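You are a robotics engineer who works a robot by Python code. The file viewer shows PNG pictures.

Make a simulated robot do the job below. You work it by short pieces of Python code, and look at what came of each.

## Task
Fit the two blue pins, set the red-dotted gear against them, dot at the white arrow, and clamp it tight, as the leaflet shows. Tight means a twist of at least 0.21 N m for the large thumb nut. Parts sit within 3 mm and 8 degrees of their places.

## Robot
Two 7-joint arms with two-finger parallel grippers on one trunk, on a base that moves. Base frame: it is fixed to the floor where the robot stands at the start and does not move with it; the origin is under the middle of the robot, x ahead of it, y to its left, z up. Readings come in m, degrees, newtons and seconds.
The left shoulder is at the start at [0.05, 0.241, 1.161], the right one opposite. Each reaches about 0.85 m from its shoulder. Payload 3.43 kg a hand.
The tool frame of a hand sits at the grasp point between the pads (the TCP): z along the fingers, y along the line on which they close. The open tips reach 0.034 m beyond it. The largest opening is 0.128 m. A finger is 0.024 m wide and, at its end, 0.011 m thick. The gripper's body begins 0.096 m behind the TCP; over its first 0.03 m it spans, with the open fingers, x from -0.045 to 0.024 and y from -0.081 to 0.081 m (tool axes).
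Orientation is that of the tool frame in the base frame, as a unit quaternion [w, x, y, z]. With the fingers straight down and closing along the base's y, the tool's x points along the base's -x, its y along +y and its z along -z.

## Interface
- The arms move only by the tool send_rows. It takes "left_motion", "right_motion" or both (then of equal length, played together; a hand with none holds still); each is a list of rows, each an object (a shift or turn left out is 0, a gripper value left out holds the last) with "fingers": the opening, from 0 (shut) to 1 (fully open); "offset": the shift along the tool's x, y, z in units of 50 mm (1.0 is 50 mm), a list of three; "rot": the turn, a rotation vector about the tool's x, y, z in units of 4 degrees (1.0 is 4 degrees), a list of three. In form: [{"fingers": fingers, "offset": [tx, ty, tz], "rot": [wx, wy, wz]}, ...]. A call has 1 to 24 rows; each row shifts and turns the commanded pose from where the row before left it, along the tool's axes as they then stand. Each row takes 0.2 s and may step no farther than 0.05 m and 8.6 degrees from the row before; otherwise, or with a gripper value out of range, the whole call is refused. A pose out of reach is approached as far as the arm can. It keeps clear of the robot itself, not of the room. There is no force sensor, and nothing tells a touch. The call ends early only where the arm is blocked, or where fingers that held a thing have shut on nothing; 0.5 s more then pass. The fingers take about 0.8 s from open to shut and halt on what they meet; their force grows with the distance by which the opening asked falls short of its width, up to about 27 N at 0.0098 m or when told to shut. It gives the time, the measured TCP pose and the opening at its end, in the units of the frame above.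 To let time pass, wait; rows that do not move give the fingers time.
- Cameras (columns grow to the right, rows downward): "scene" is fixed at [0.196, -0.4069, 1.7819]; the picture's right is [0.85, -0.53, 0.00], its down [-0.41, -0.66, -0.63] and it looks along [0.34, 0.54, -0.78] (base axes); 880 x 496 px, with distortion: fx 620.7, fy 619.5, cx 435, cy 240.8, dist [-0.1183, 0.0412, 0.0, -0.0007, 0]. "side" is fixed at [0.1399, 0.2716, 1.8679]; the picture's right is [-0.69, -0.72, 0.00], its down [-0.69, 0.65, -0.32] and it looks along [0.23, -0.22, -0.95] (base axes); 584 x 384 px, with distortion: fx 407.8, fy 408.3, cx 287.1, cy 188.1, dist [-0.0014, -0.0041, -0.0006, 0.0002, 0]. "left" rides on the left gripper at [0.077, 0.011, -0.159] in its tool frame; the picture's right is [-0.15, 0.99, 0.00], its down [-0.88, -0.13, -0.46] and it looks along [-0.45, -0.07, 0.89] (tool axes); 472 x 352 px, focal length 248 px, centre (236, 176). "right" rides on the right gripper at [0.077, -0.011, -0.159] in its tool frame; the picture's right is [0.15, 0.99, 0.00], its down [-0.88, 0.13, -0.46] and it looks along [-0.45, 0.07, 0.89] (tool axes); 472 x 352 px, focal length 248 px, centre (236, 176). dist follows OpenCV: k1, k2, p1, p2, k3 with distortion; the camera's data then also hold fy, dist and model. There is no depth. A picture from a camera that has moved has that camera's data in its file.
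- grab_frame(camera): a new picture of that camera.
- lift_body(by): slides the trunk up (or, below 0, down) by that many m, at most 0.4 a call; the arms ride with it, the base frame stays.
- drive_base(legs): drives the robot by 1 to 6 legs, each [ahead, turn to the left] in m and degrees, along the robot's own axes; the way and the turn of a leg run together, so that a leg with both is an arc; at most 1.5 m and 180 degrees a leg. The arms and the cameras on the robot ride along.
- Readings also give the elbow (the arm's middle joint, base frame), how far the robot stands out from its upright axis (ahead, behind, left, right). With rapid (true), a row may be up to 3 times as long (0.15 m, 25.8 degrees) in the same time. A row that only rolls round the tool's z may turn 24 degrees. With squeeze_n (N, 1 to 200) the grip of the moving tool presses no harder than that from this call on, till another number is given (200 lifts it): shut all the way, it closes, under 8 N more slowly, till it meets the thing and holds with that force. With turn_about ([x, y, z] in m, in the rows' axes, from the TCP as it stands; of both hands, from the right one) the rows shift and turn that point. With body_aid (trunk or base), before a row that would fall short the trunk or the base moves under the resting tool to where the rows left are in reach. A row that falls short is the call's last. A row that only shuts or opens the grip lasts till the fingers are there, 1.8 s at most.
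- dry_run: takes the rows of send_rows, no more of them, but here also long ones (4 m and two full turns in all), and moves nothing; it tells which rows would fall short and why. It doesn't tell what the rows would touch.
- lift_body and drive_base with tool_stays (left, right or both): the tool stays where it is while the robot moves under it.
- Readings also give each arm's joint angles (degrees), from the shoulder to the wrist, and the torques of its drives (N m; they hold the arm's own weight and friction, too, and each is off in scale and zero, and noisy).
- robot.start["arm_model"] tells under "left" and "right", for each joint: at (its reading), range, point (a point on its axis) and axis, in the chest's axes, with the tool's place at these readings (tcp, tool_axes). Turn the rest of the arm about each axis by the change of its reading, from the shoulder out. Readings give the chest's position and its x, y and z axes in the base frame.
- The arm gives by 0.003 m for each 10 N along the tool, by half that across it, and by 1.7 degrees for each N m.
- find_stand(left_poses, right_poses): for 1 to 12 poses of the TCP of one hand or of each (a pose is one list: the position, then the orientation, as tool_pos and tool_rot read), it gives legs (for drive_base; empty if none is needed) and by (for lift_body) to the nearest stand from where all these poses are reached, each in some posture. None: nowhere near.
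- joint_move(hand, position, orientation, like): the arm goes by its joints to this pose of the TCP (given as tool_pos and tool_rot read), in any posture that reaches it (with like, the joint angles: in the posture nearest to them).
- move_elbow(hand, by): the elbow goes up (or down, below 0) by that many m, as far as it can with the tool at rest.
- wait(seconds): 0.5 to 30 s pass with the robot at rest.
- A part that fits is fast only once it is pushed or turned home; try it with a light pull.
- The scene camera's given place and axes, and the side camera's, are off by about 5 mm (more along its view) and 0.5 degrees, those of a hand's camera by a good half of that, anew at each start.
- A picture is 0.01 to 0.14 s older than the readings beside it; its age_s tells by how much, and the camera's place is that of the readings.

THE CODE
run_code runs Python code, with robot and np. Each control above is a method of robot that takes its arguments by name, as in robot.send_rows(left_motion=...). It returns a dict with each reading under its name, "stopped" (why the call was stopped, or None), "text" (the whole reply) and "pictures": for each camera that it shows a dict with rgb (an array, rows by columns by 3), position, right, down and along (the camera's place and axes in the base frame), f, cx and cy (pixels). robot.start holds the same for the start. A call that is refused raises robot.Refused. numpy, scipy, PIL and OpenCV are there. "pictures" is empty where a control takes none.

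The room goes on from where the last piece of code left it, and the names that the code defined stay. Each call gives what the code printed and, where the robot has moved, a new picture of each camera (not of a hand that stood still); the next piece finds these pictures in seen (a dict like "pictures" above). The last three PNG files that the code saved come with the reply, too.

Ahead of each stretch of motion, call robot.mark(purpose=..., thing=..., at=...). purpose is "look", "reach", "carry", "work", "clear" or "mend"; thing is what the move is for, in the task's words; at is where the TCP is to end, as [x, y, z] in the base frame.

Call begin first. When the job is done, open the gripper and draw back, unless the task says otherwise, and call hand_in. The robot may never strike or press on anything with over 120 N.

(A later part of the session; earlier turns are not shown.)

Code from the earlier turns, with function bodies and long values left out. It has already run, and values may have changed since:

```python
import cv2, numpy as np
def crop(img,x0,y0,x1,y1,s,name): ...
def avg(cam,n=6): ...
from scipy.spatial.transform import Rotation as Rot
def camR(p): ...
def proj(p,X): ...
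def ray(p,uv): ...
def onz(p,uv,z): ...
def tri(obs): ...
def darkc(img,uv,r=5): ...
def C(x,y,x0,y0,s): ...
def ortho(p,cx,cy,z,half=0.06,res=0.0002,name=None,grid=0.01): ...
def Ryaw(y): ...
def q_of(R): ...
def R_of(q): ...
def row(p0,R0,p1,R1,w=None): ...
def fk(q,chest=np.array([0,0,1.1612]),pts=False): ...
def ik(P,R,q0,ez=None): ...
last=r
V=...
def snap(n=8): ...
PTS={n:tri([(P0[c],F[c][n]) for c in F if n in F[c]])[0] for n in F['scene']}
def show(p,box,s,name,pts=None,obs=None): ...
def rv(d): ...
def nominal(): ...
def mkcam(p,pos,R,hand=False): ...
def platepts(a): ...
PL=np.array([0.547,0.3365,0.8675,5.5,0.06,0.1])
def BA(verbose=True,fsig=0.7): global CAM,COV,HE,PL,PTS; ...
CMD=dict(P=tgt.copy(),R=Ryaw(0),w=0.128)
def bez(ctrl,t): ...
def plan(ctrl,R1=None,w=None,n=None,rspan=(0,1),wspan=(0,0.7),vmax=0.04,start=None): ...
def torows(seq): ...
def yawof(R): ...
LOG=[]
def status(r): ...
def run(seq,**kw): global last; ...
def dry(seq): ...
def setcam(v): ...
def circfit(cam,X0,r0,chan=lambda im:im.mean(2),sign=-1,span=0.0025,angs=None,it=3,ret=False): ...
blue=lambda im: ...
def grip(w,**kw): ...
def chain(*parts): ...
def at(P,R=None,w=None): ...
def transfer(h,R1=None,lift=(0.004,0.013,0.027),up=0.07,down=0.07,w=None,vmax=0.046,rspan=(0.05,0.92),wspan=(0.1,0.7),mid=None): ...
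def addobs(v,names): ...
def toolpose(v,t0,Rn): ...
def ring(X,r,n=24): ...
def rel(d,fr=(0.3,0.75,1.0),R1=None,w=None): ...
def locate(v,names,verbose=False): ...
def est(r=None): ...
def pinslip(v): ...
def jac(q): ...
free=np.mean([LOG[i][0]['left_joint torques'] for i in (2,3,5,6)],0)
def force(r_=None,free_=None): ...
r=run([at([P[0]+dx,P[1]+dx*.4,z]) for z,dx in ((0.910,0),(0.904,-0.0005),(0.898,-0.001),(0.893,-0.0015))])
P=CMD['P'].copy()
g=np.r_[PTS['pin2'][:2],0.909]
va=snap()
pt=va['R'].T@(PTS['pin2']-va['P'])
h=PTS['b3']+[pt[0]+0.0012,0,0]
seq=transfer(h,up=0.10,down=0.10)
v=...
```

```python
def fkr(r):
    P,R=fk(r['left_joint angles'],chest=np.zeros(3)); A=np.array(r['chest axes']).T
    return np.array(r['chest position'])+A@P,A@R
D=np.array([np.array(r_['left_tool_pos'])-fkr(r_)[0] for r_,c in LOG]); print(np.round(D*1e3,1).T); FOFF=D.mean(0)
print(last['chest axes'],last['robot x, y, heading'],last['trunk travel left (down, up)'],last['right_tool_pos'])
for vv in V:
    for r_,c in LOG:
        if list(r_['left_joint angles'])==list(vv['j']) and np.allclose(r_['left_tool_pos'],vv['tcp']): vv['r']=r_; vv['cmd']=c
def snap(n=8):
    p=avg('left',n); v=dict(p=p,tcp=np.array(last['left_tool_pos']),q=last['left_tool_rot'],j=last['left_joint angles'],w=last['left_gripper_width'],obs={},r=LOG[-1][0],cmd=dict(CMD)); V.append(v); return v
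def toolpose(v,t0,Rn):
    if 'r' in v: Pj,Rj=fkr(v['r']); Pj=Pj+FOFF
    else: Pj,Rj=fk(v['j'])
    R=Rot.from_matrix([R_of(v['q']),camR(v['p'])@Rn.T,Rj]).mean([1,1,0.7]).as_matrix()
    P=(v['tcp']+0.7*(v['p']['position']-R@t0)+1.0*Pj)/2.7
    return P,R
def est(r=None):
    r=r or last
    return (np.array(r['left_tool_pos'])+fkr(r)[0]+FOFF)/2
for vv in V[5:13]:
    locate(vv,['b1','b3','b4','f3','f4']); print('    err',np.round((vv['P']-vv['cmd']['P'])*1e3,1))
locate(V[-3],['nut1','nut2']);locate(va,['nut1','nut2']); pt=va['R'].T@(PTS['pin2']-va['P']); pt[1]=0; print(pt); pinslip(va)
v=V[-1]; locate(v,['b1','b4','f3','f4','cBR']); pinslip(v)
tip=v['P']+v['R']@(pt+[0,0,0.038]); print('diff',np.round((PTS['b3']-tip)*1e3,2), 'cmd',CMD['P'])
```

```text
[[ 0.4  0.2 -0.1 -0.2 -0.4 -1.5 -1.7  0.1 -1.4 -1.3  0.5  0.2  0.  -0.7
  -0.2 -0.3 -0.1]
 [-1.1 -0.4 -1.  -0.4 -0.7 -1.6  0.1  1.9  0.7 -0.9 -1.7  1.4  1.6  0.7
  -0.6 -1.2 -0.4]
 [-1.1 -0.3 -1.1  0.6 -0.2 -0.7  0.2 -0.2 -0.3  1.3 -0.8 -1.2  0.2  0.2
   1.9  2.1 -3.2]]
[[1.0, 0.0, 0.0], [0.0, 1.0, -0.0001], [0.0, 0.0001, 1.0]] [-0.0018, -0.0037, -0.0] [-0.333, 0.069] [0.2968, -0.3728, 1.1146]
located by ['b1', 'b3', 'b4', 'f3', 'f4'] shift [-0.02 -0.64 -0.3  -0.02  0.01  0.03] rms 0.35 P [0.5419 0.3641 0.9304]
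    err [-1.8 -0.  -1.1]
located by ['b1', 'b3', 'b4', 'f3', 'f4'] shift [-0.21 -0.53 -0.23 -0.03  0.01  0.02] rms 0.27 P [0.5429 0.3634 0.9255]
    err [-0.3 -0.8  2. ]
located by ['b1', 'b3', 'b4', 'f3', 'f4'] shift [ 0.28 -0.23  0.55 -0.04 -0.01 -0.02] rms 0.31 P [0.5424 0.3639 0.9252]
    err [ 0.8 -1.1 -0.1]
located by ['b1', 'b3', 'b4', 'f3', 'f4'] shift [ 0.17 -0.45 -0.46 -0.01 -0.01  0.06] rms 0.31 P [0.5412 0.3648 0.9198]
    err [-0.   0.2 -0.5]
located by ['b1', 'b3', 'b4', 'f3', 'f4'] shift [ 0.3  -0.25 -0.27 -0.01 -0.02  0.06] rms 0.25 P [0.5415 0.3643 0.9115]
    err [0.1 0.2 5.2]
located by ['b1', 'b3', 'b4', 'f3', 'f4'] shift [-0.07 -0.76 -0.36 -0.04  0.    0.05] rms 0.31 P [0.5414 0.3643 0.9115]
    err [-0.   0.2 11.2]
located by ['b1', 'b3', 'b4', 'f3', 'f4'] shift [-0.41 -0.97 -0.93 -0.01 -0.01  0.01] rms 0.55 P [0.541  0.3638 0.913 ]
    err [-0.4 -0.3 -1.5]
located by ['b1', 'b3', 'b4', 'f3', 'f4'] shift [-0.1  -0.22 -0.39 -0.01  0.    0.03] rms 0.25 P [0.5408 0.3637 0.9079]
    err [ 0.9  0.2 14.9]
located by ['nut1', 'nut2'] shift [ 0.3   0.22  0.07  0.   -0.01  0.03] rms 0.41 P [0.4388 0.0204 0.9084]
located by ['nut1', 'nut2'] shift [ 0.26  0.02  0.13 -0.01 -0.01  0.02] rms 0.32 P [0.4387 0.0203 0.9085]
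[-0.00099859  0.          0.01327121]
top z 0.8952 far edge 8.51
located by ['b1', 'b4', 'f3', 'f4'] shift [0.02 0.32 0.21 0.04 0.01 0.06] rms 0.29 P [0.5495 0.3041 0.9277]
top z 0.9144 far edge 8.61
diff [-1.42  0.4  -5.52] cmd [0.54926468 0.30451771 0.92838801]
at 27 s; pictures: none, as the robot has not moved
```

```python
P=CMD['P'].copy()
run([at(P+[-0.0011,0.0003,-0.002]),at(P+[-0.0016,0.0004,-0.004])])
v=snap(); locate(v,['b1','b4','f3','f4','cBR']); pinslip(v)
tip=v['P']+v['R']@(pt+[0,0,0.038]); print('diff',np.round((PTS['b3']-tip)*1e3,2), 'cmd',CMD['P'])
show(v['cam'],(215,130,260,180),20,'a.png',ring(tip,.004)+ring(PTS['b3'],.005))
```

```text
t 28.2 stopped None pos [0.5481, 0.3042, 0.924] err mm [ 0.4 -0.7 -0.4] rot err [ 0.    0.11 -0.11] yaw -0.1 w 0.0171
   j [91.5, 45.1, -91.7, 77.1, 91.3, -89.7, 32.0] tau [9.31, 0.14, 8.31, -0.66, -0.05, -0.01, -0.03] chest [0.0001, -0.0004, 1.1573]
located by ['b1', 'b4', 'f3', 'f4'] shift [ 0.11 -0.09 -0.1   0.   -0.01  0.05] rms 0.16 P [0.5475 0.3043 0.9244]
top z 0.9112 far edge 8.51
diff [ 0.62  0.3  -2.28] cmd [0.54766468 0.30491771 0.92438801]
at 28 s; pictures: scene, left, side, a.png
```

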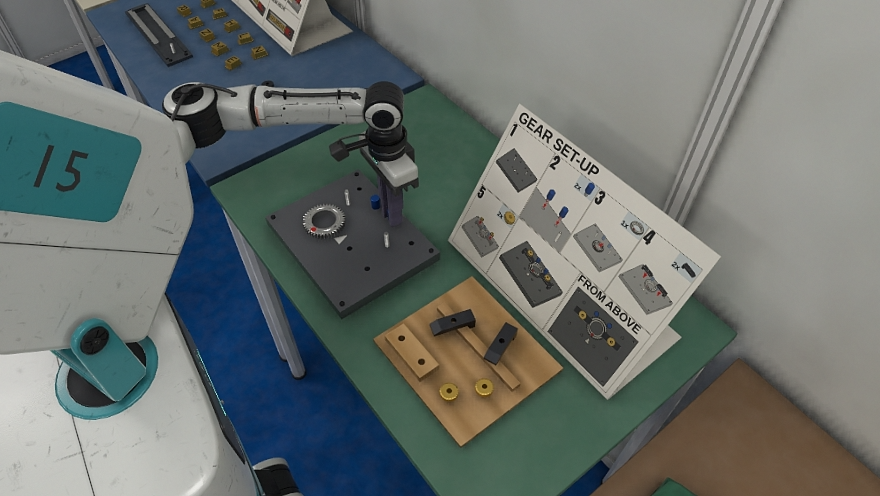

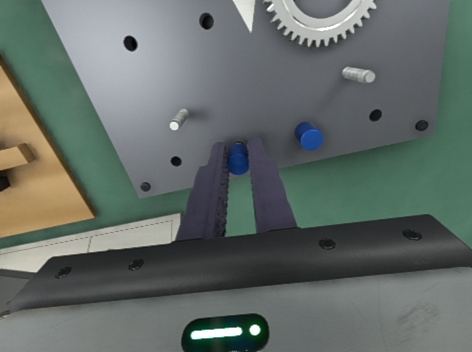

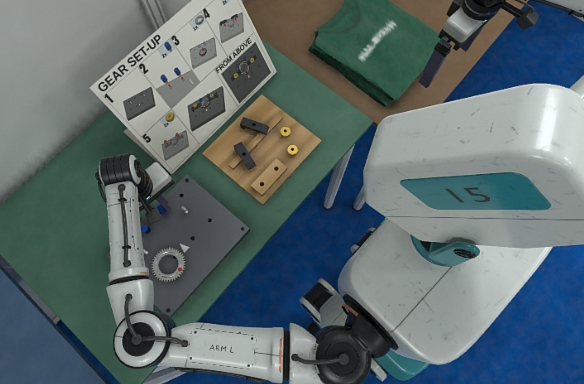

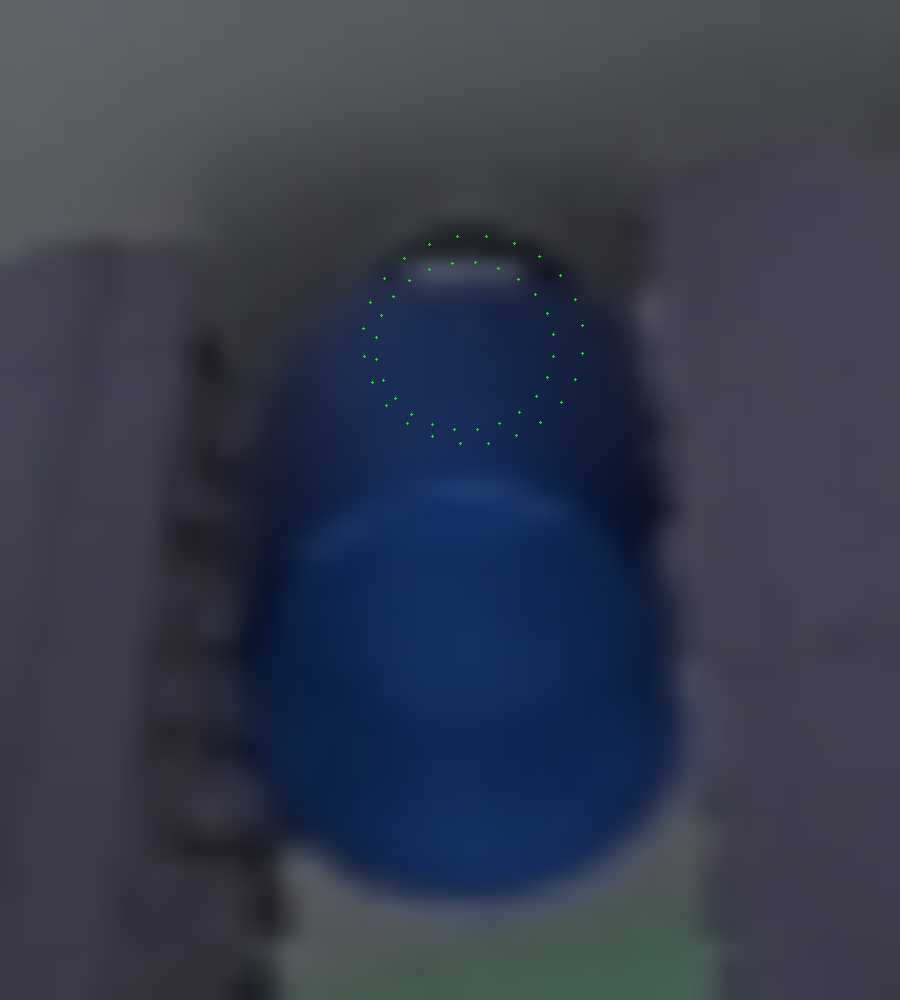

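```python
robot.mark(purpose='work',thing='second blue pin',at=[0.548,0.3046,0.9085])
P=CMD['P'].copy(); free=np.mean([LOG[i][0]['left_joint torques'] for i in (-1,-2)],0)
run([at(P+[0.0003,0.0003,-0.0015]),at(P+[0.0003,0.0003,-0.004]),at(P+[0.0003,0.0003,-0.0065])]); force()
v=snap(); locate(v,['b1','b4','f3','f4']); pinslip(v)
tip=v['P']+v['R']@(pt+[0,0,0.038]); print('diff',np.round((PTS['b3']-tip)*1e3,2))
if tip[2]<PL[2]-0.002:
    P=CMD['P'].copy()
    run([at(P+[0,0,-d]) for d in (0.005,0.010,0.014,0.018,0.0205)]); force()
    v=snap(); locate(v,['b1','b4','f3','f4']); pinslip(v)
    zs=v['P'][2]
    run([at([P[0],P[1],z]) for z in (zs-0.004,zs+0.001,zs+0.005)]); force()
    v=snap(); locate(v,['b1','b4','f3','f4']); pinslip(v)
show(v['cam'],(215,130,260,180),20,'a.png',ring(PTS['b3'],.009))
```

```text
t 29.1 stopped None pos [0.5482, 0.3049, 0.9182] err mm [ 0.2 -0.3  0.3] rot err [ 0.    0.   -0.11] yaw -0.1 w 0.0171
   j [90.8, 45.1, -91.8, 76.9, 90.9, -89.0, 31.8] tau [9.25, -0.91, 8.12, -0.74, -0.11, 0.01, -0.01] chest [0.0001, -0.0003, 1.1573]
   F [-0.2  0.   0.3]
located by ['b1', 'b4', 'f3', 'f4'] shift [-0.01  0.05 -0.55  0.02 -0.01  0.06] rms 0.42 P [0.5479 0.305  0.9177]
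top z 0.9044 far edge 8.55
diff [ 0.17 -0.47  4.48]
t 30.4 stopped None pos [0.5476, 0.3041, 0.9083] err mm [-0.4 -1.1 10.9] rot err [ 0.   -0.11  0.  ] yaw -0.0 w 0.0171
   j [89.4, 45.0, -91.7, 76.7, 90.2, -87.9, 31.7] tau [3.34, -1.72, 2.27, -0.81, -0.2, 1.02, -0.03] chest [-0.0009, 0.0012, 1.1569]
   F [-3.5  1.4 17.2]
located by ['b1', 'b4', 'f3', 'f4'] shift [-0.17 -0.51 -0.32 -0.   -0.    0.05] rms 0.57 P [0.5475 0.3049 0.9078]
top z 0.8945 far edge 8.56
t 31.3 stopped None pos [0.5481, 0.3051, 0.9136] err mm [ 0.1 -0.1  0.8] rot err [0.11 0.   0.  ] yaw -0.0 w 0.0171
   j [90.0, 45.1, -91.4, 77.3, 90.2, -88.7, 32.2] tau [9.16, -0.24, 8.41, 0.01, 0.34, 0.1, -0.03] chest [-0.0007, 0.0001, 1.1569]
   F [ 0.5  1.4 -0. ]
located by ['b1', 'b4', 'f3', 'f4'] shift [ 0.08 -0.3  -0.81 -0.02 -0.01  0.03] rms 0.54 P [0.5474 0.3041 0.9126]
top z 0.8994 far edge 8.56
at 31 s; pictures: scene, left, side, a.png
```

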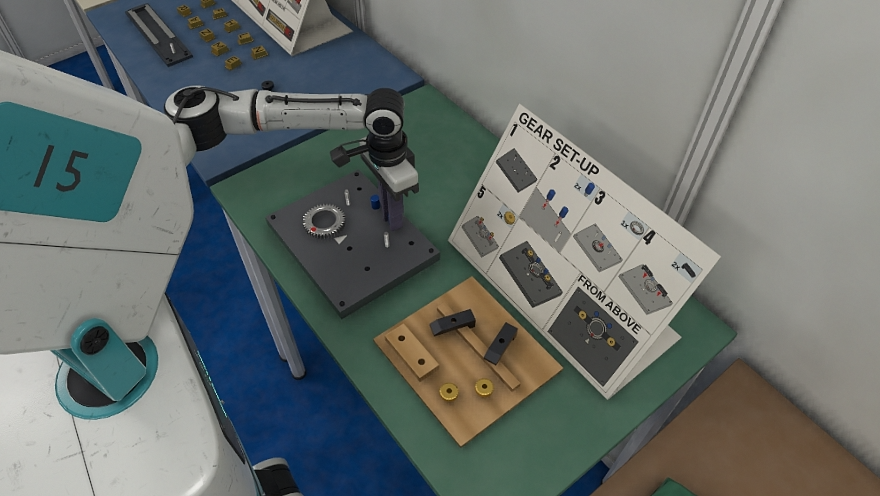

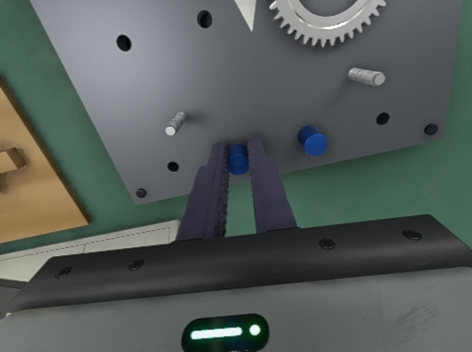

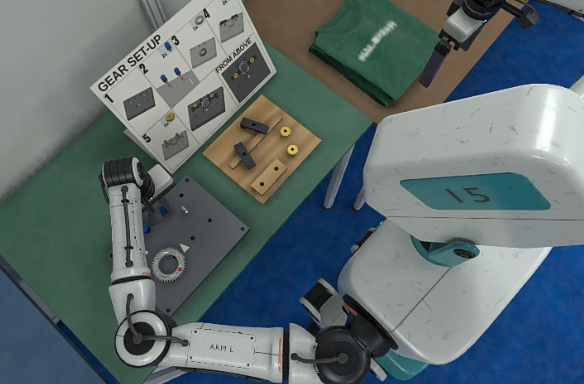

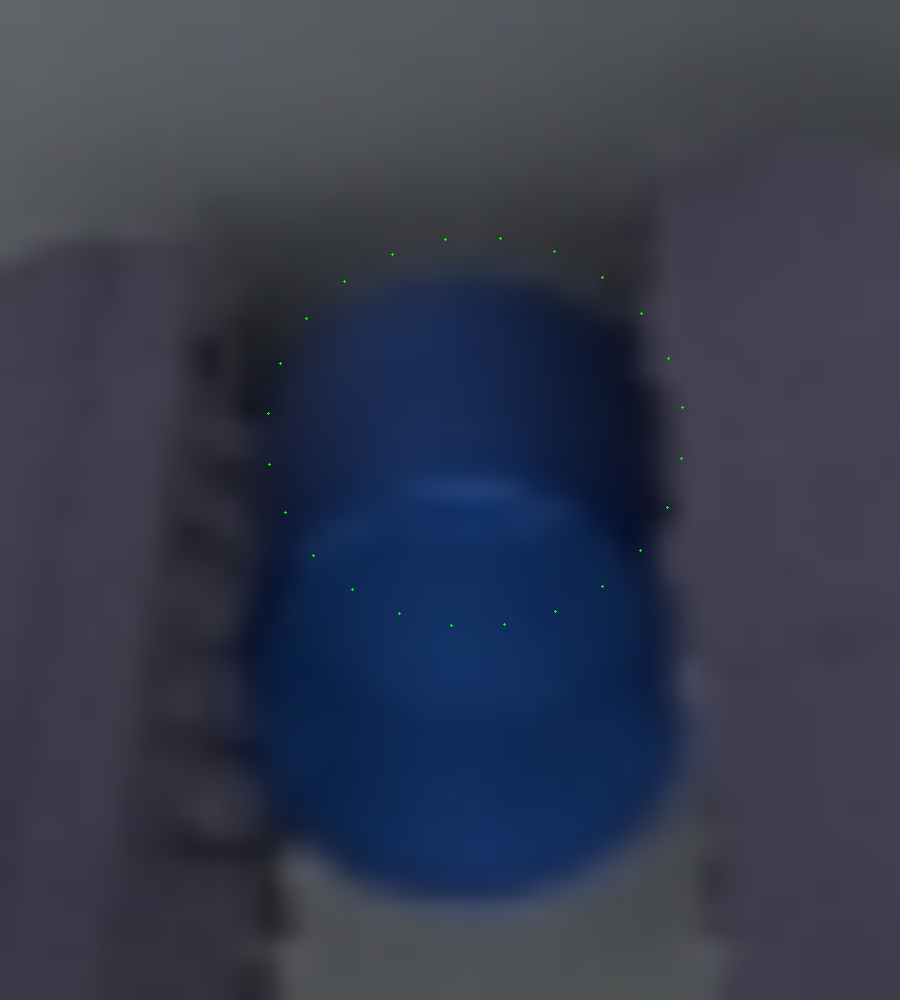

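```python
for vv in (V[4],V[-5]):
    addobs(vv,['sLt','sRt'])
# keep the fit small: drop near-duplicate views
keep={0,1,2,4,len(V)-7,len(V)-5}
for i,vv in enumerate(V):
    if i not in keep: vv['obs_old']=vv['obs']; vv['obs']={}
red=lambda im:im[...,0]-im[...,1]
for vv in V[:2]:
    X,r_,e=circfit(vv['cam'],PTS['dot'],0.005,lambda im:im[...,1],1); print('dot',X,r_); vv['obs']['dot']=proj(vv['cam'],X)[0]
BA()
zg=PL[2]+0.012
for c in [V[0]['cam'],V[1]['cam'],CAM['side'],CAM['scene']]:
    X,r_,e=circfit(c,[0.436,0.377,zg],0.023,sign=1,span=0.004); Xd,rd,ed=circfit(c,np.r_[PTS['dot'][:2],zg],0.005,lambda im:im[...,1],1)
    print(np.round(X,4),round(r_,4),round(e,2),'dot',np.round(Xd,4),np.degrees(np.arctan2(*(Xd-X)[1::-1]))%360,np.linalg.norm(Xd-X))
Xg=circfit(V[0]['cam'],[0.436,0.377,zg],0.023,sign=1,span=0.004)[0]
show(V[4]['cam'],(160,0,310,110),9,'a.png',ring(Xg,.041,90)+ring(Xg,.023,60))
th=np.radians(PL[3]); U=np.array([np.cos(th),np.sin(th),0]); W_=np.array([-U[1],U[0],0]); O=PL[:3]
for n in ['sLt','sRt','atip','aR']: d=PTS[n]-O; print(n,np.round([d@U,d@W_,d[2]],4))
```

```text
sLt [-0.62 -0.25] r 3.6 e 0.13; sRt [ 0.22 -0.1 ] r 3.07 e 0.09; 
sLt [-0.    0.15] r 3.14 e 0.1; sRt [0.15 0.09] r 3.1 e 0.05; 
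dot [0.40896329 0.36440671 0.88279659] 0.0043007241675642955
dot [0.40908836 0.36436347 0.88279659] 0.004724248248879713
he [-0.56 -0.41  0.4   0.25 -0.07  0.07] +- [0.44 0.32 0.82 0.05 0.07 0.06]
fixed [ 1.43  1.79 -2.33  0.1  -0.18 -0.12  0.53 -2.24 -5.73  0.13  0.2  -0.36]
plate [0.5461 0.3343 0.871  5.382  0.0599 0.0999] [0.44 0.3  0.87 0.06 0.06 0.11]
cBL [0.5521 0.4633 0.8722] [0.79 0.68 1.67]; cBR [0.576  0.2086 0.8724] [0.57 0.43 1.02]; cFR [0.3811 0.1904 0.8723] [0.45 0.4  1.05]; cFL [0.3573 0.4451 0.8725] [0.58 0.62 1.59]; dot [0.409  0.3643 0.8832] [0.52 0.53 1.19]; atip [0.4619 0.3266 0.8711] [0.61 0.52 1.27]; aR [0.4374 0.3145 0.8704] [0.55 0.5  1.23]; sLt [0.4994 0.3982 0.9087] [0.48 0.4  1.05]; sRt [0.5125 0.2628 0.9085] [0.47 0.39 1.05]; pin1 [0.4346 0.076  0.8952] [0.53 0.37 1.09]; pin2 [0.4396 0.0204 0.8953] [0.55 0.44 1.09]; nut1 [ 0.4498 -0.0481  0.8721] [0.58 0.5  1.14]; nut2 [ 0.5016 -0.0717  0.8725] [0.64 0.52 1.07]; cl1 [0.5253 0.0553 0.8792] [0.64 0.48 1.18]; cl2 [ 0.5713 -0.0211  0.8792] [0.72 0.55 1.18]; tFL [0.3973 0.1096 0.8531] [0.49 0.37 1.17]; tBL [0.6152 0.1303 0.8538] [1.06 0.67 1.76]; tBR [ 0.6374 -0.1089  0.855 ] [0.9  0.72 1.29]; tFR [ 0.4195 -0.1295  0.8546] [0.61 0.65 1.13]; 
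scene rms 0.13 {'atip': [0.7, -0.2]}
side rms 0.14 {}
0 rms 0.11 {}
1 rms 0.15 {}
2 rms 0.13 {}
3 rms 0.13 {}
4 rms 0.12 {}
5 rms 0.12 {}
fing rms 0.35 {3: [-0.2, 1.0]}
last poses [ 0.16  0.1   0.05 -0.   -0.01  0.02 -0.09  0.27  0.28  0.04  0.    0.04]
[0.437 0.377 0.883] 0.0235 0.1 dot [0.4089 0.3644 0.883 ] 204.20160166603895 0.03084921462204939
[0.4372 0.377  0.883 ] 0.0237 0.09 dot [0.409  0.3643 0.883 ] 204.202161808874 0.030844337770605645
[0.4373 0.3771 0.883 ] 0.0236 0.33 dot [0.4092 0.3647 0.883 ] 203.73566505223747 0.030772688391201168
[0.4372 0.3773 0.883 ] 0.0239 0.26 dot [0.4092 0.3642 0.883 ] 205.0969848580539 0.030972250717706287
sLt [-0.0405  0.068   0.0377]
sRt [-0.0402 -0.0681  0.0375]
atip [-0.0846  0.0002  0.0001]
aR [-0.1101 -0.0095 -0.0006]
at 31 s; pictures: a.png
```

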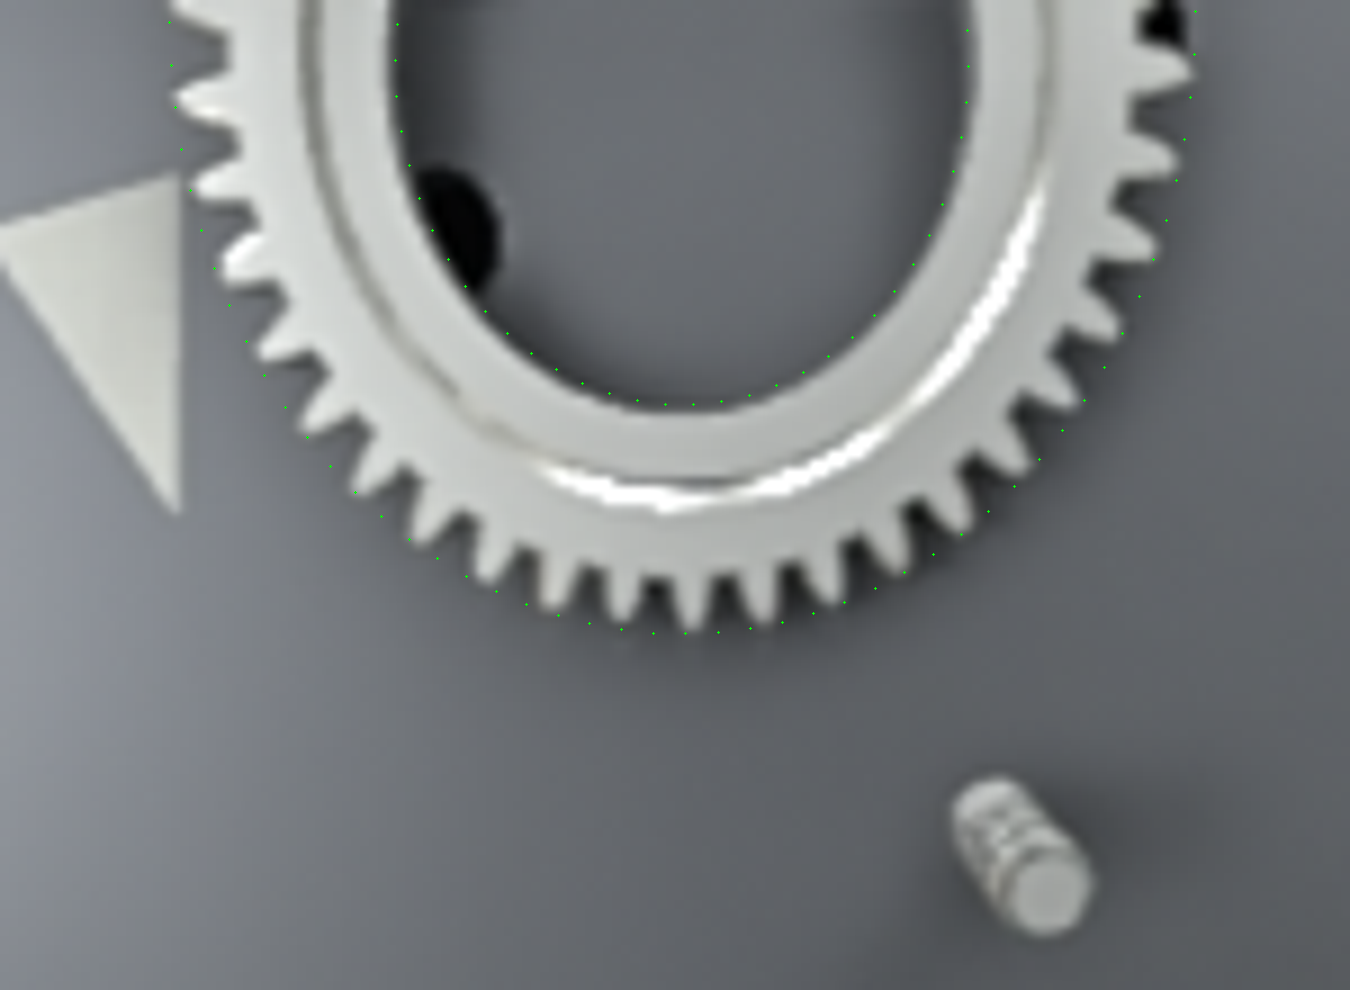

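```python
P=CMD['P'].copy()
run([at([P[0],P[1],z]) for z in (0.909,0.9045)]); force()
robot.mark(purpose='clear',thing='second blue pin',at=[float(P[0]),float(P[1]),0.94])
run([at([P[0],P[1],0.9078],w=0.026),at([P[0],P[1],0.9078],w=0.036)])
g=np.array([0.4376,0.3770,0.9072])
seq=transfer(g,Ryaw(9.4),lift=(0.008,0.026),up=0.06,down=0.10,w=0.104,wspan=(0.15,0.5),vmax=0.036,rspan=(0.1,0.8))
print([np.round(s['P'],3).tolist()+[round(s['w'],3)] for s in seq])
assert last['left_gripper_width']>0.025
if dry(seq):
    robot.mark(purpose='reach',thing='red-dotted gear',at=g.tolist()); run(seq)
    v=snap(); locate(v,['f3','f4','cFL','cFR'])
    X,r_,e=circfit(v['cam'],[0.437,0.377,zg],0.0235,sign=1,span=0.003); print('gear',X,r_,e,'in tool',np.round(v['R'].T@(X-v['P'])*1e3,2))
    show(v['cam'],(0,0,472,260),3,'a.png',list(PTS.values())+ring(X,.041,60))
```

```text
t 32.0 stopped None pos [0.5481, 0.304, 0.9086] err mm [ 0.1 -1.2  4.1] rot err [-0.11  0.11  0.  ] yaw -0.0 w 0.0171
   j [89.3, 45.0, -91.4, 77.0, 90.0, -88.2, 32.0] tau [7.57, -1.24, 6.83, -0.31, 0.16, 0.16, -0.02] chest [-0.0012, -0.0002, 1.1571]
   F [-0.1  1.1  4.2]
t 32.7 stopped None pos [0.548, 0.3036, 0.9087] err mm [ 0.  -1.6  0.9] rot err [-0.11  0.11  0.  ] yaw -0.0 w 0.0357
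   j [89.4, 45.0, -91.3, 77.1, 90.0, -88.2, 32.0] tau [8.68, 0.29, 7.96, -0.64, -0.05, 0.04, -0.08] chest [-0.0008, -0.0001, 1.157]
[[0.548, 0.305, 0.916, 0.036], [0.548, 0.305, 0.934, 0.036], [0.546, 0.307, 0.948, np.float64(0.036)], [0.534, 0.314, 0.966, np.float64(0.043)], [0.511, 0.329, 0.979, np.float64(0.073)], [0.484, 0.347, 0.979, np.float64(0.104)], [0.459, 0.363, 0.966, np.float64(0.104)], [0.444, 0.373, 0.943, np.float64(0.104)], [0.439, 0.376, 0.923, np.float64(0.104)], [0.438, 0.377, 0.911, np.float64(0.104)], [0.438, 0.377, 0.907, np.float64(0.104)]]
11 rows: every row is in reach
t 35.2 stopped None pos [0.4378, 0.375, 0.9187] err mm [ 0.2 -2.  11.5] rot err [-1.69 -0.37 -0.34] yaw 9.1 w 0.1038
   j [89.0, 70.4, -89.6, 102.6, 90.9, -88.3, 41.2] tau [0.59, -0.36, 1.0, -1.02, -0.97, 0.14, 0.0] chest [-0.0007, -0.0018, 1.1584]
located by ['f3', 'f4', 'cFL'] shift [-0.43  0.51 -0.52  0.05  0.02 -0.04] rms 0.81 P [0.4373 0.3755 0.9182]
gear [0.43667795 0.37767792 0.8829815 ] 0.02321266717662371 0.9711426597942356 in tool [ 0.37  3.28 35.17]
at 35 s; pictures: scene, left, side, a.png
```

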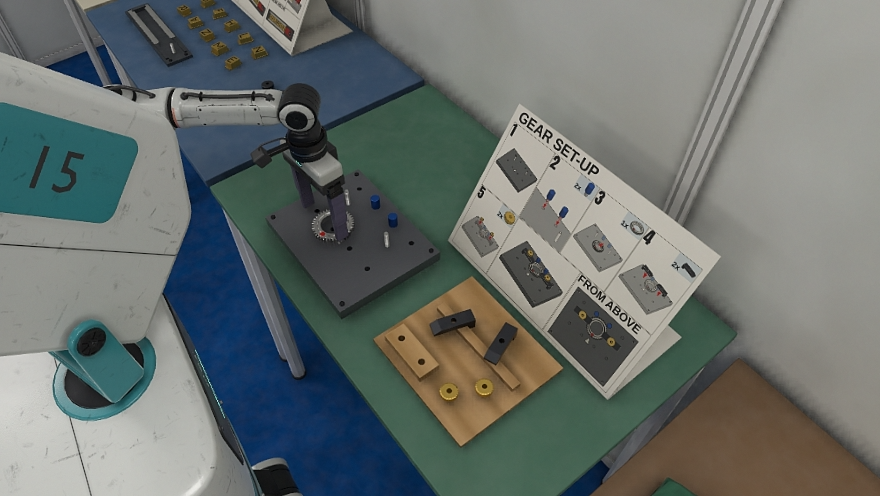

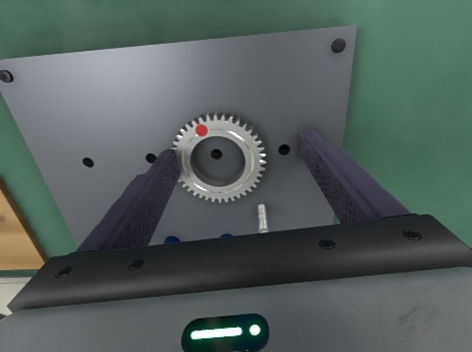

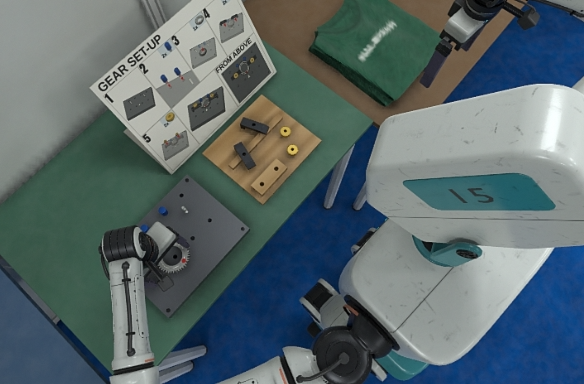

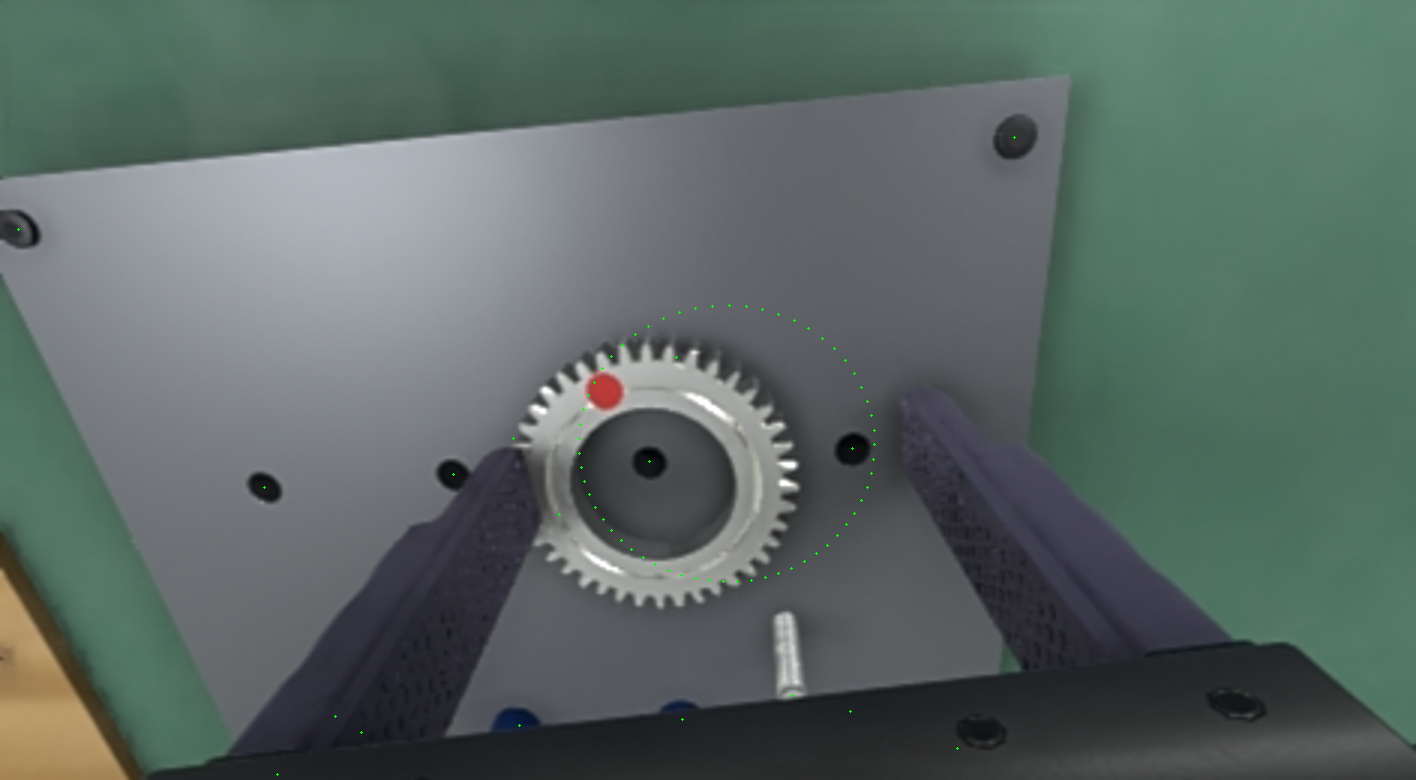

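```python
v=V[-1]
X0=onz(v['cam'],C(654,484,0,0,3),zg); X,r_,e=circfit(v['cam'],X0,0.0235,sign=1,span=0.003)
Xd=circfit(v['cam'],onz(v['cam'],C(604,390,0,0,3),zg),0.005,lambda im:im[...,1],1)[0]
print(X,r_,e,np.degrees(np.arctan2(*(Xd-X)[1::-1]))%360)
show(V[-2]['cam'],(230,0,420,100),6,'a.png',ring(Xg,.041,90))
sc_=dict(CAM['scene'],rgb=avg('scene',4)['rgb']); show(sc_,(285,175,410,260),10,'b.png',ring(X,.041,60)+ring(PTS['b2']+[0,0,.024],.0085)+ring(PTS['b3']+[0,0,.024],.0085))
print(last['text'])
```

```text
[0.4469165  0.35720848 0.8829815 ] 0.023733400317485154 0.06540199506670419 203.78446219220382
time: 35.2
left_tool_pos: [0.4378, 0.375, 0.9187]
left_tool_rot: [0.002, -0.079, 0.997, -0.015]
left_gripper_width: 0.1038
left_joint angles: [89.0, 70.4, -89.6, 102.6, 90.9, -88.3, 41.2]
left_joint torques: [0.59, -0.36, 1.0, -1.02, -0.97, 0.14, 0.0]
left_elbow: [0.174, 0.5261, 1.1597]
right_tool_pos: [0.2955, -0.3721, 1.114]
right_tool_rot: [0.001, 0.0, 1.0, 0.001]
right_gripper_width: 0.1282
right_joint angles: [11.6, 114.1, 14.7, 120.1, -55.6, 99.3, -146.3]
right_joint torques: [5.36, 11.63, 5.05, -3.4, 0.03, 0.02, 0.08]
right_elbow: [0.042, -0.5214, 1.2901]
left joints allow a turn about the tool's z of: [210.0, -130.0]
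trunk travel left (down, up): [-0.328, 0.073]
robot x, y, heading: [-0.0019, -0.0037, -0.0]
stands out: [0.484, 0.28, 0.587, 0.596]
chest position: [-0.0007, -0.0018, 1.1584]
chest axes: [[1.0, 0.0002, 0.0019], [-0.0002, 1.0, 0.0009], [-0.0019, -0.0009, 1.0]]
at 35 s; pictures: a.png, b.png
```

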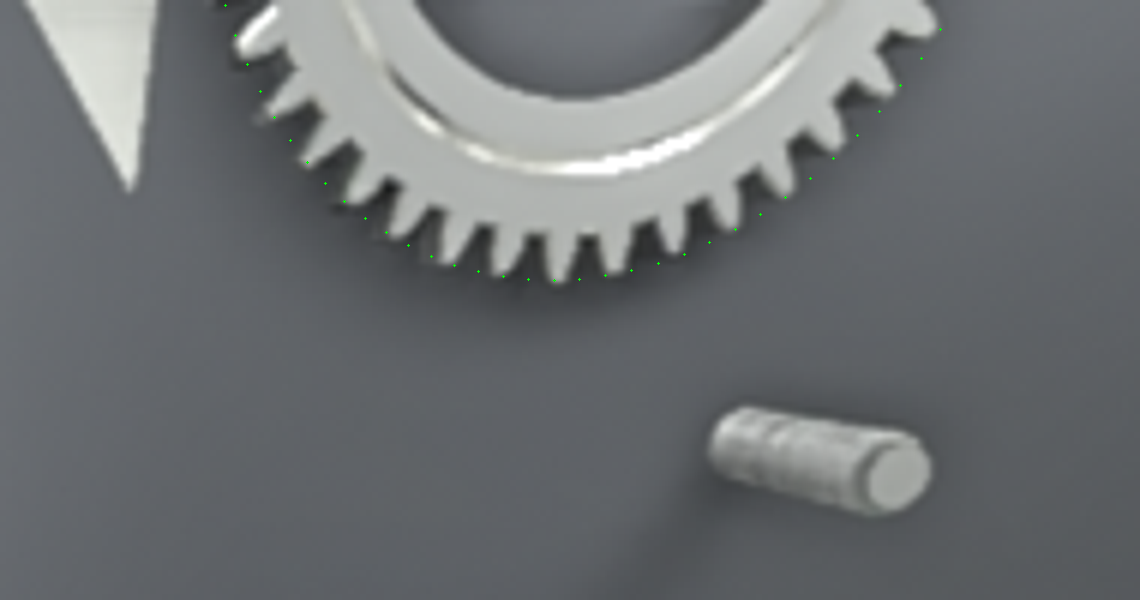

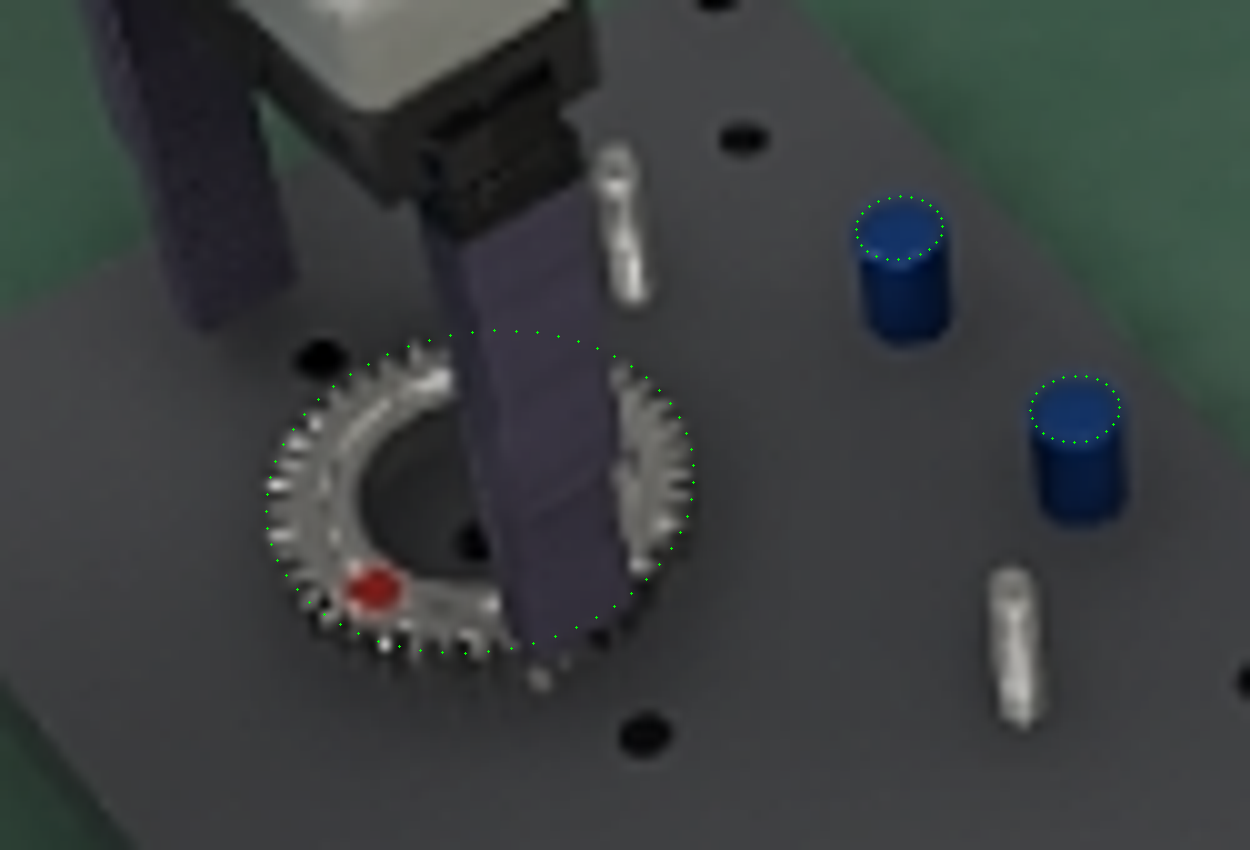

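```python
Xg=X.copy(); g=np.r_[Xg[:2],0.9072]; P=CMD['P'].copy()
robot.mark(purpose='mend',thing='red-dotted gear',at=g.tolist())
mix=lambda f,z:np.r_[(P+(g-P)*f)[:2],z]
run([at(mix(0,0.916)),at(mix(0,0.925)),at(mix(0.3,0.928)),at(mix(0.8,0.927)),at(mix(1,0.924))])
def gearpose(v,X0):
    X,r_,e=circfit(v['cam'],X0,0.0235,sign=1,span=0.003)
    im=v['cam']['rgb'].astype(float); m=(im[...,0]-im[...,1]>60)&(im[...,0]-im[...,2]>60); yy,xx=np.nonzero(m); c=proj(v['cam'],X)[0]; k=np.hypot(xx-c[0],yy-c[1])<70
    Xd=circfit(v['cam'],onz(v['cam'],np.array([xx[k].mean(),yy[k].mean()]),X0[2]),0.005,lambda im:im[...,1],1)[0]
    a=np.degrees(np.arctan2(*(Xd-X)[1::-1]))%360; d=X-O
    print('gear',np.round(X,4),'r',round(r_,4),'e',round(e,2),'dot',round(a,1),'plate uv',np.round([d@U,d@W_],4),'dot rel',round(a-180-PL[3],1))
    return X,a,e
v=snap(); locate(v,['f1','f2','f4','cFL','cFR']); X,a,e=gearpose(v,Xg)
d=v['R'].T@(X-v['P']); print('in tool',np.round(d*1e3,1))
if e<0.2 and np.abs(d[:2]).max()<0.004:
    robot.mark(purpose='reach',thing='red-dotted gear',at=g.tolist())
    run(rel(np.r_[(X-v['P'])[:2],0.9072-v['P'][2]]))
    v=snap(); locate(v,['f2','f4','cFL','cFR']); X,a,e=gearpose(v,X); print('in tool',np.round(v['R'].T@(X-v['P'])*1e3,1))
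show(v['cam'],(0,0,472,260),3,'a.png',list(PTS.values())+ring(X,.041,60))
```

```text
t 36.5 stopped None pos [0.4462, 0.3567, 0.9256] err mm [-0.7 -0.5  1.6] rot err [-0.11 -0.01 -0.11] yaw 9.3 w 0.1039
   j [92.3, 66.5, -92.0, 102.4, 91.1, -90.0, 45.1] tau [6.07, -0.21, 8.18, -0.56, -0.15, 0.12, -0.04] chest [-0.0002, 0.0002, 1.1555]
located by ['f2', 'f4', 'cFL'] shift [ 0.49 -0.12  0.19  0.02 -0.01 -0.06] rms 0.64 P [0.4462 0.357  0.9249]
gear [0.4478 0.3537 0.883 ] r 0.0244 e 1.29 dot 217.5 plate uv [-0.0961  0.0286] dot rel 32.1
in tool [-1.1 -3.4 42. ]
at 37 s; pictures: scene, left, side, a.png
```

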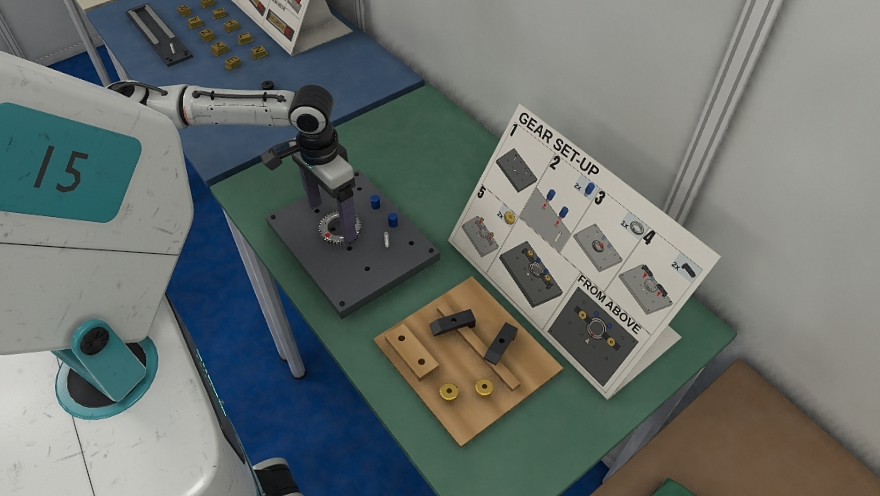

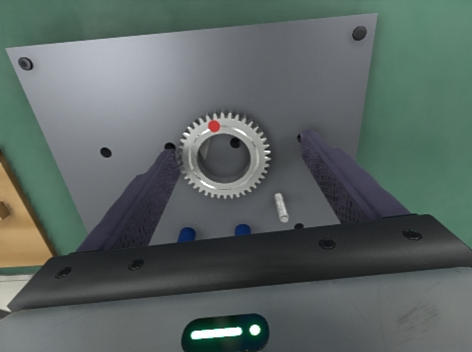

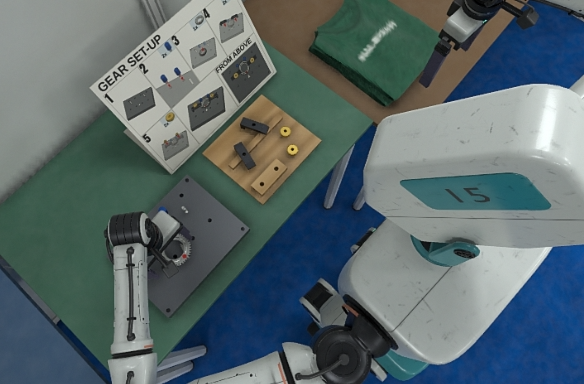

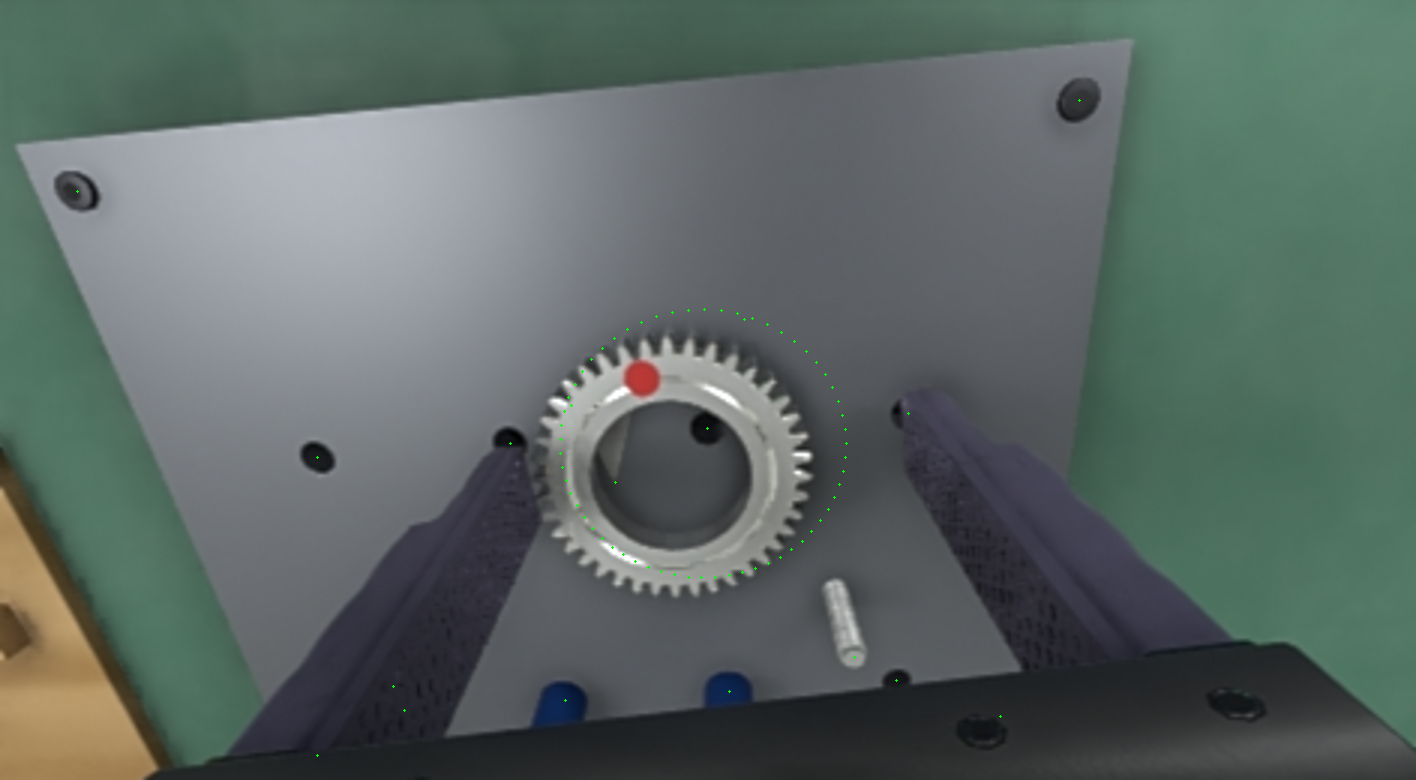

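```python
v=V[-1]
X1,a,e=gearpose(v,onz(v['cam'],C(672,474,0,0,3),zg)); print('moved',np.round((X1-Xg)*1e3,1))
r=robot.wait(seconds=0.8); last=r; LOG.append(({k:x for k,x in r.items() if k!='pictures'},dict(CMD))); status(r)
v=snap(); locate(v,['f4','cFL','cFR']); X2,a,e=gearpose(v,X1)
print('in tool',np.round(v['R'].T@(X2-v['P'])*1e3,1))
show(v['cam'],(0,0,472,260),3,'a.png',list(PTS.values())+ring(X2,.041,60))
```

```text
gear [0.4554 0.3445 0.883 ] r 0.0237 e 0.06 dot 194.6 plate uv [-0.0894  0.0186] dot rel 9.2
moved [  8.5 -12.7   0. ]
t 37.3 stopped None pos [0.4461, 0.3569, 0.9255] err mm [-0.8 -0.3  1.5] rot err [-0.23 -0.02 -0.11] yaw 9.3 w 0.1039
   j [92.3, 66.6, -92.0, 102.4, 91.1, -89.9, 45.0] tau [6.5, -0.02, 8.35, -0.68, -0.06, 0.0, -0.03] chest [-0.0002, 0.0002, 1.1555]
located by ['f4', 'cFL'] shift [ 0.33 -0.03  0.17 -0.01 -0.01 -0.08] rms 0.63 P [0.446  0.3574 0.9249]
gear [0.4553 0.3446 0.883 ] r 0.0237 e 0.07 dot 194.6 plate uv [-0.0895  0.0188] dot rel 9.2
in tool [ -7.2 -13.9  41.9]
at 37 s; pictures: scene, side, a.png
```

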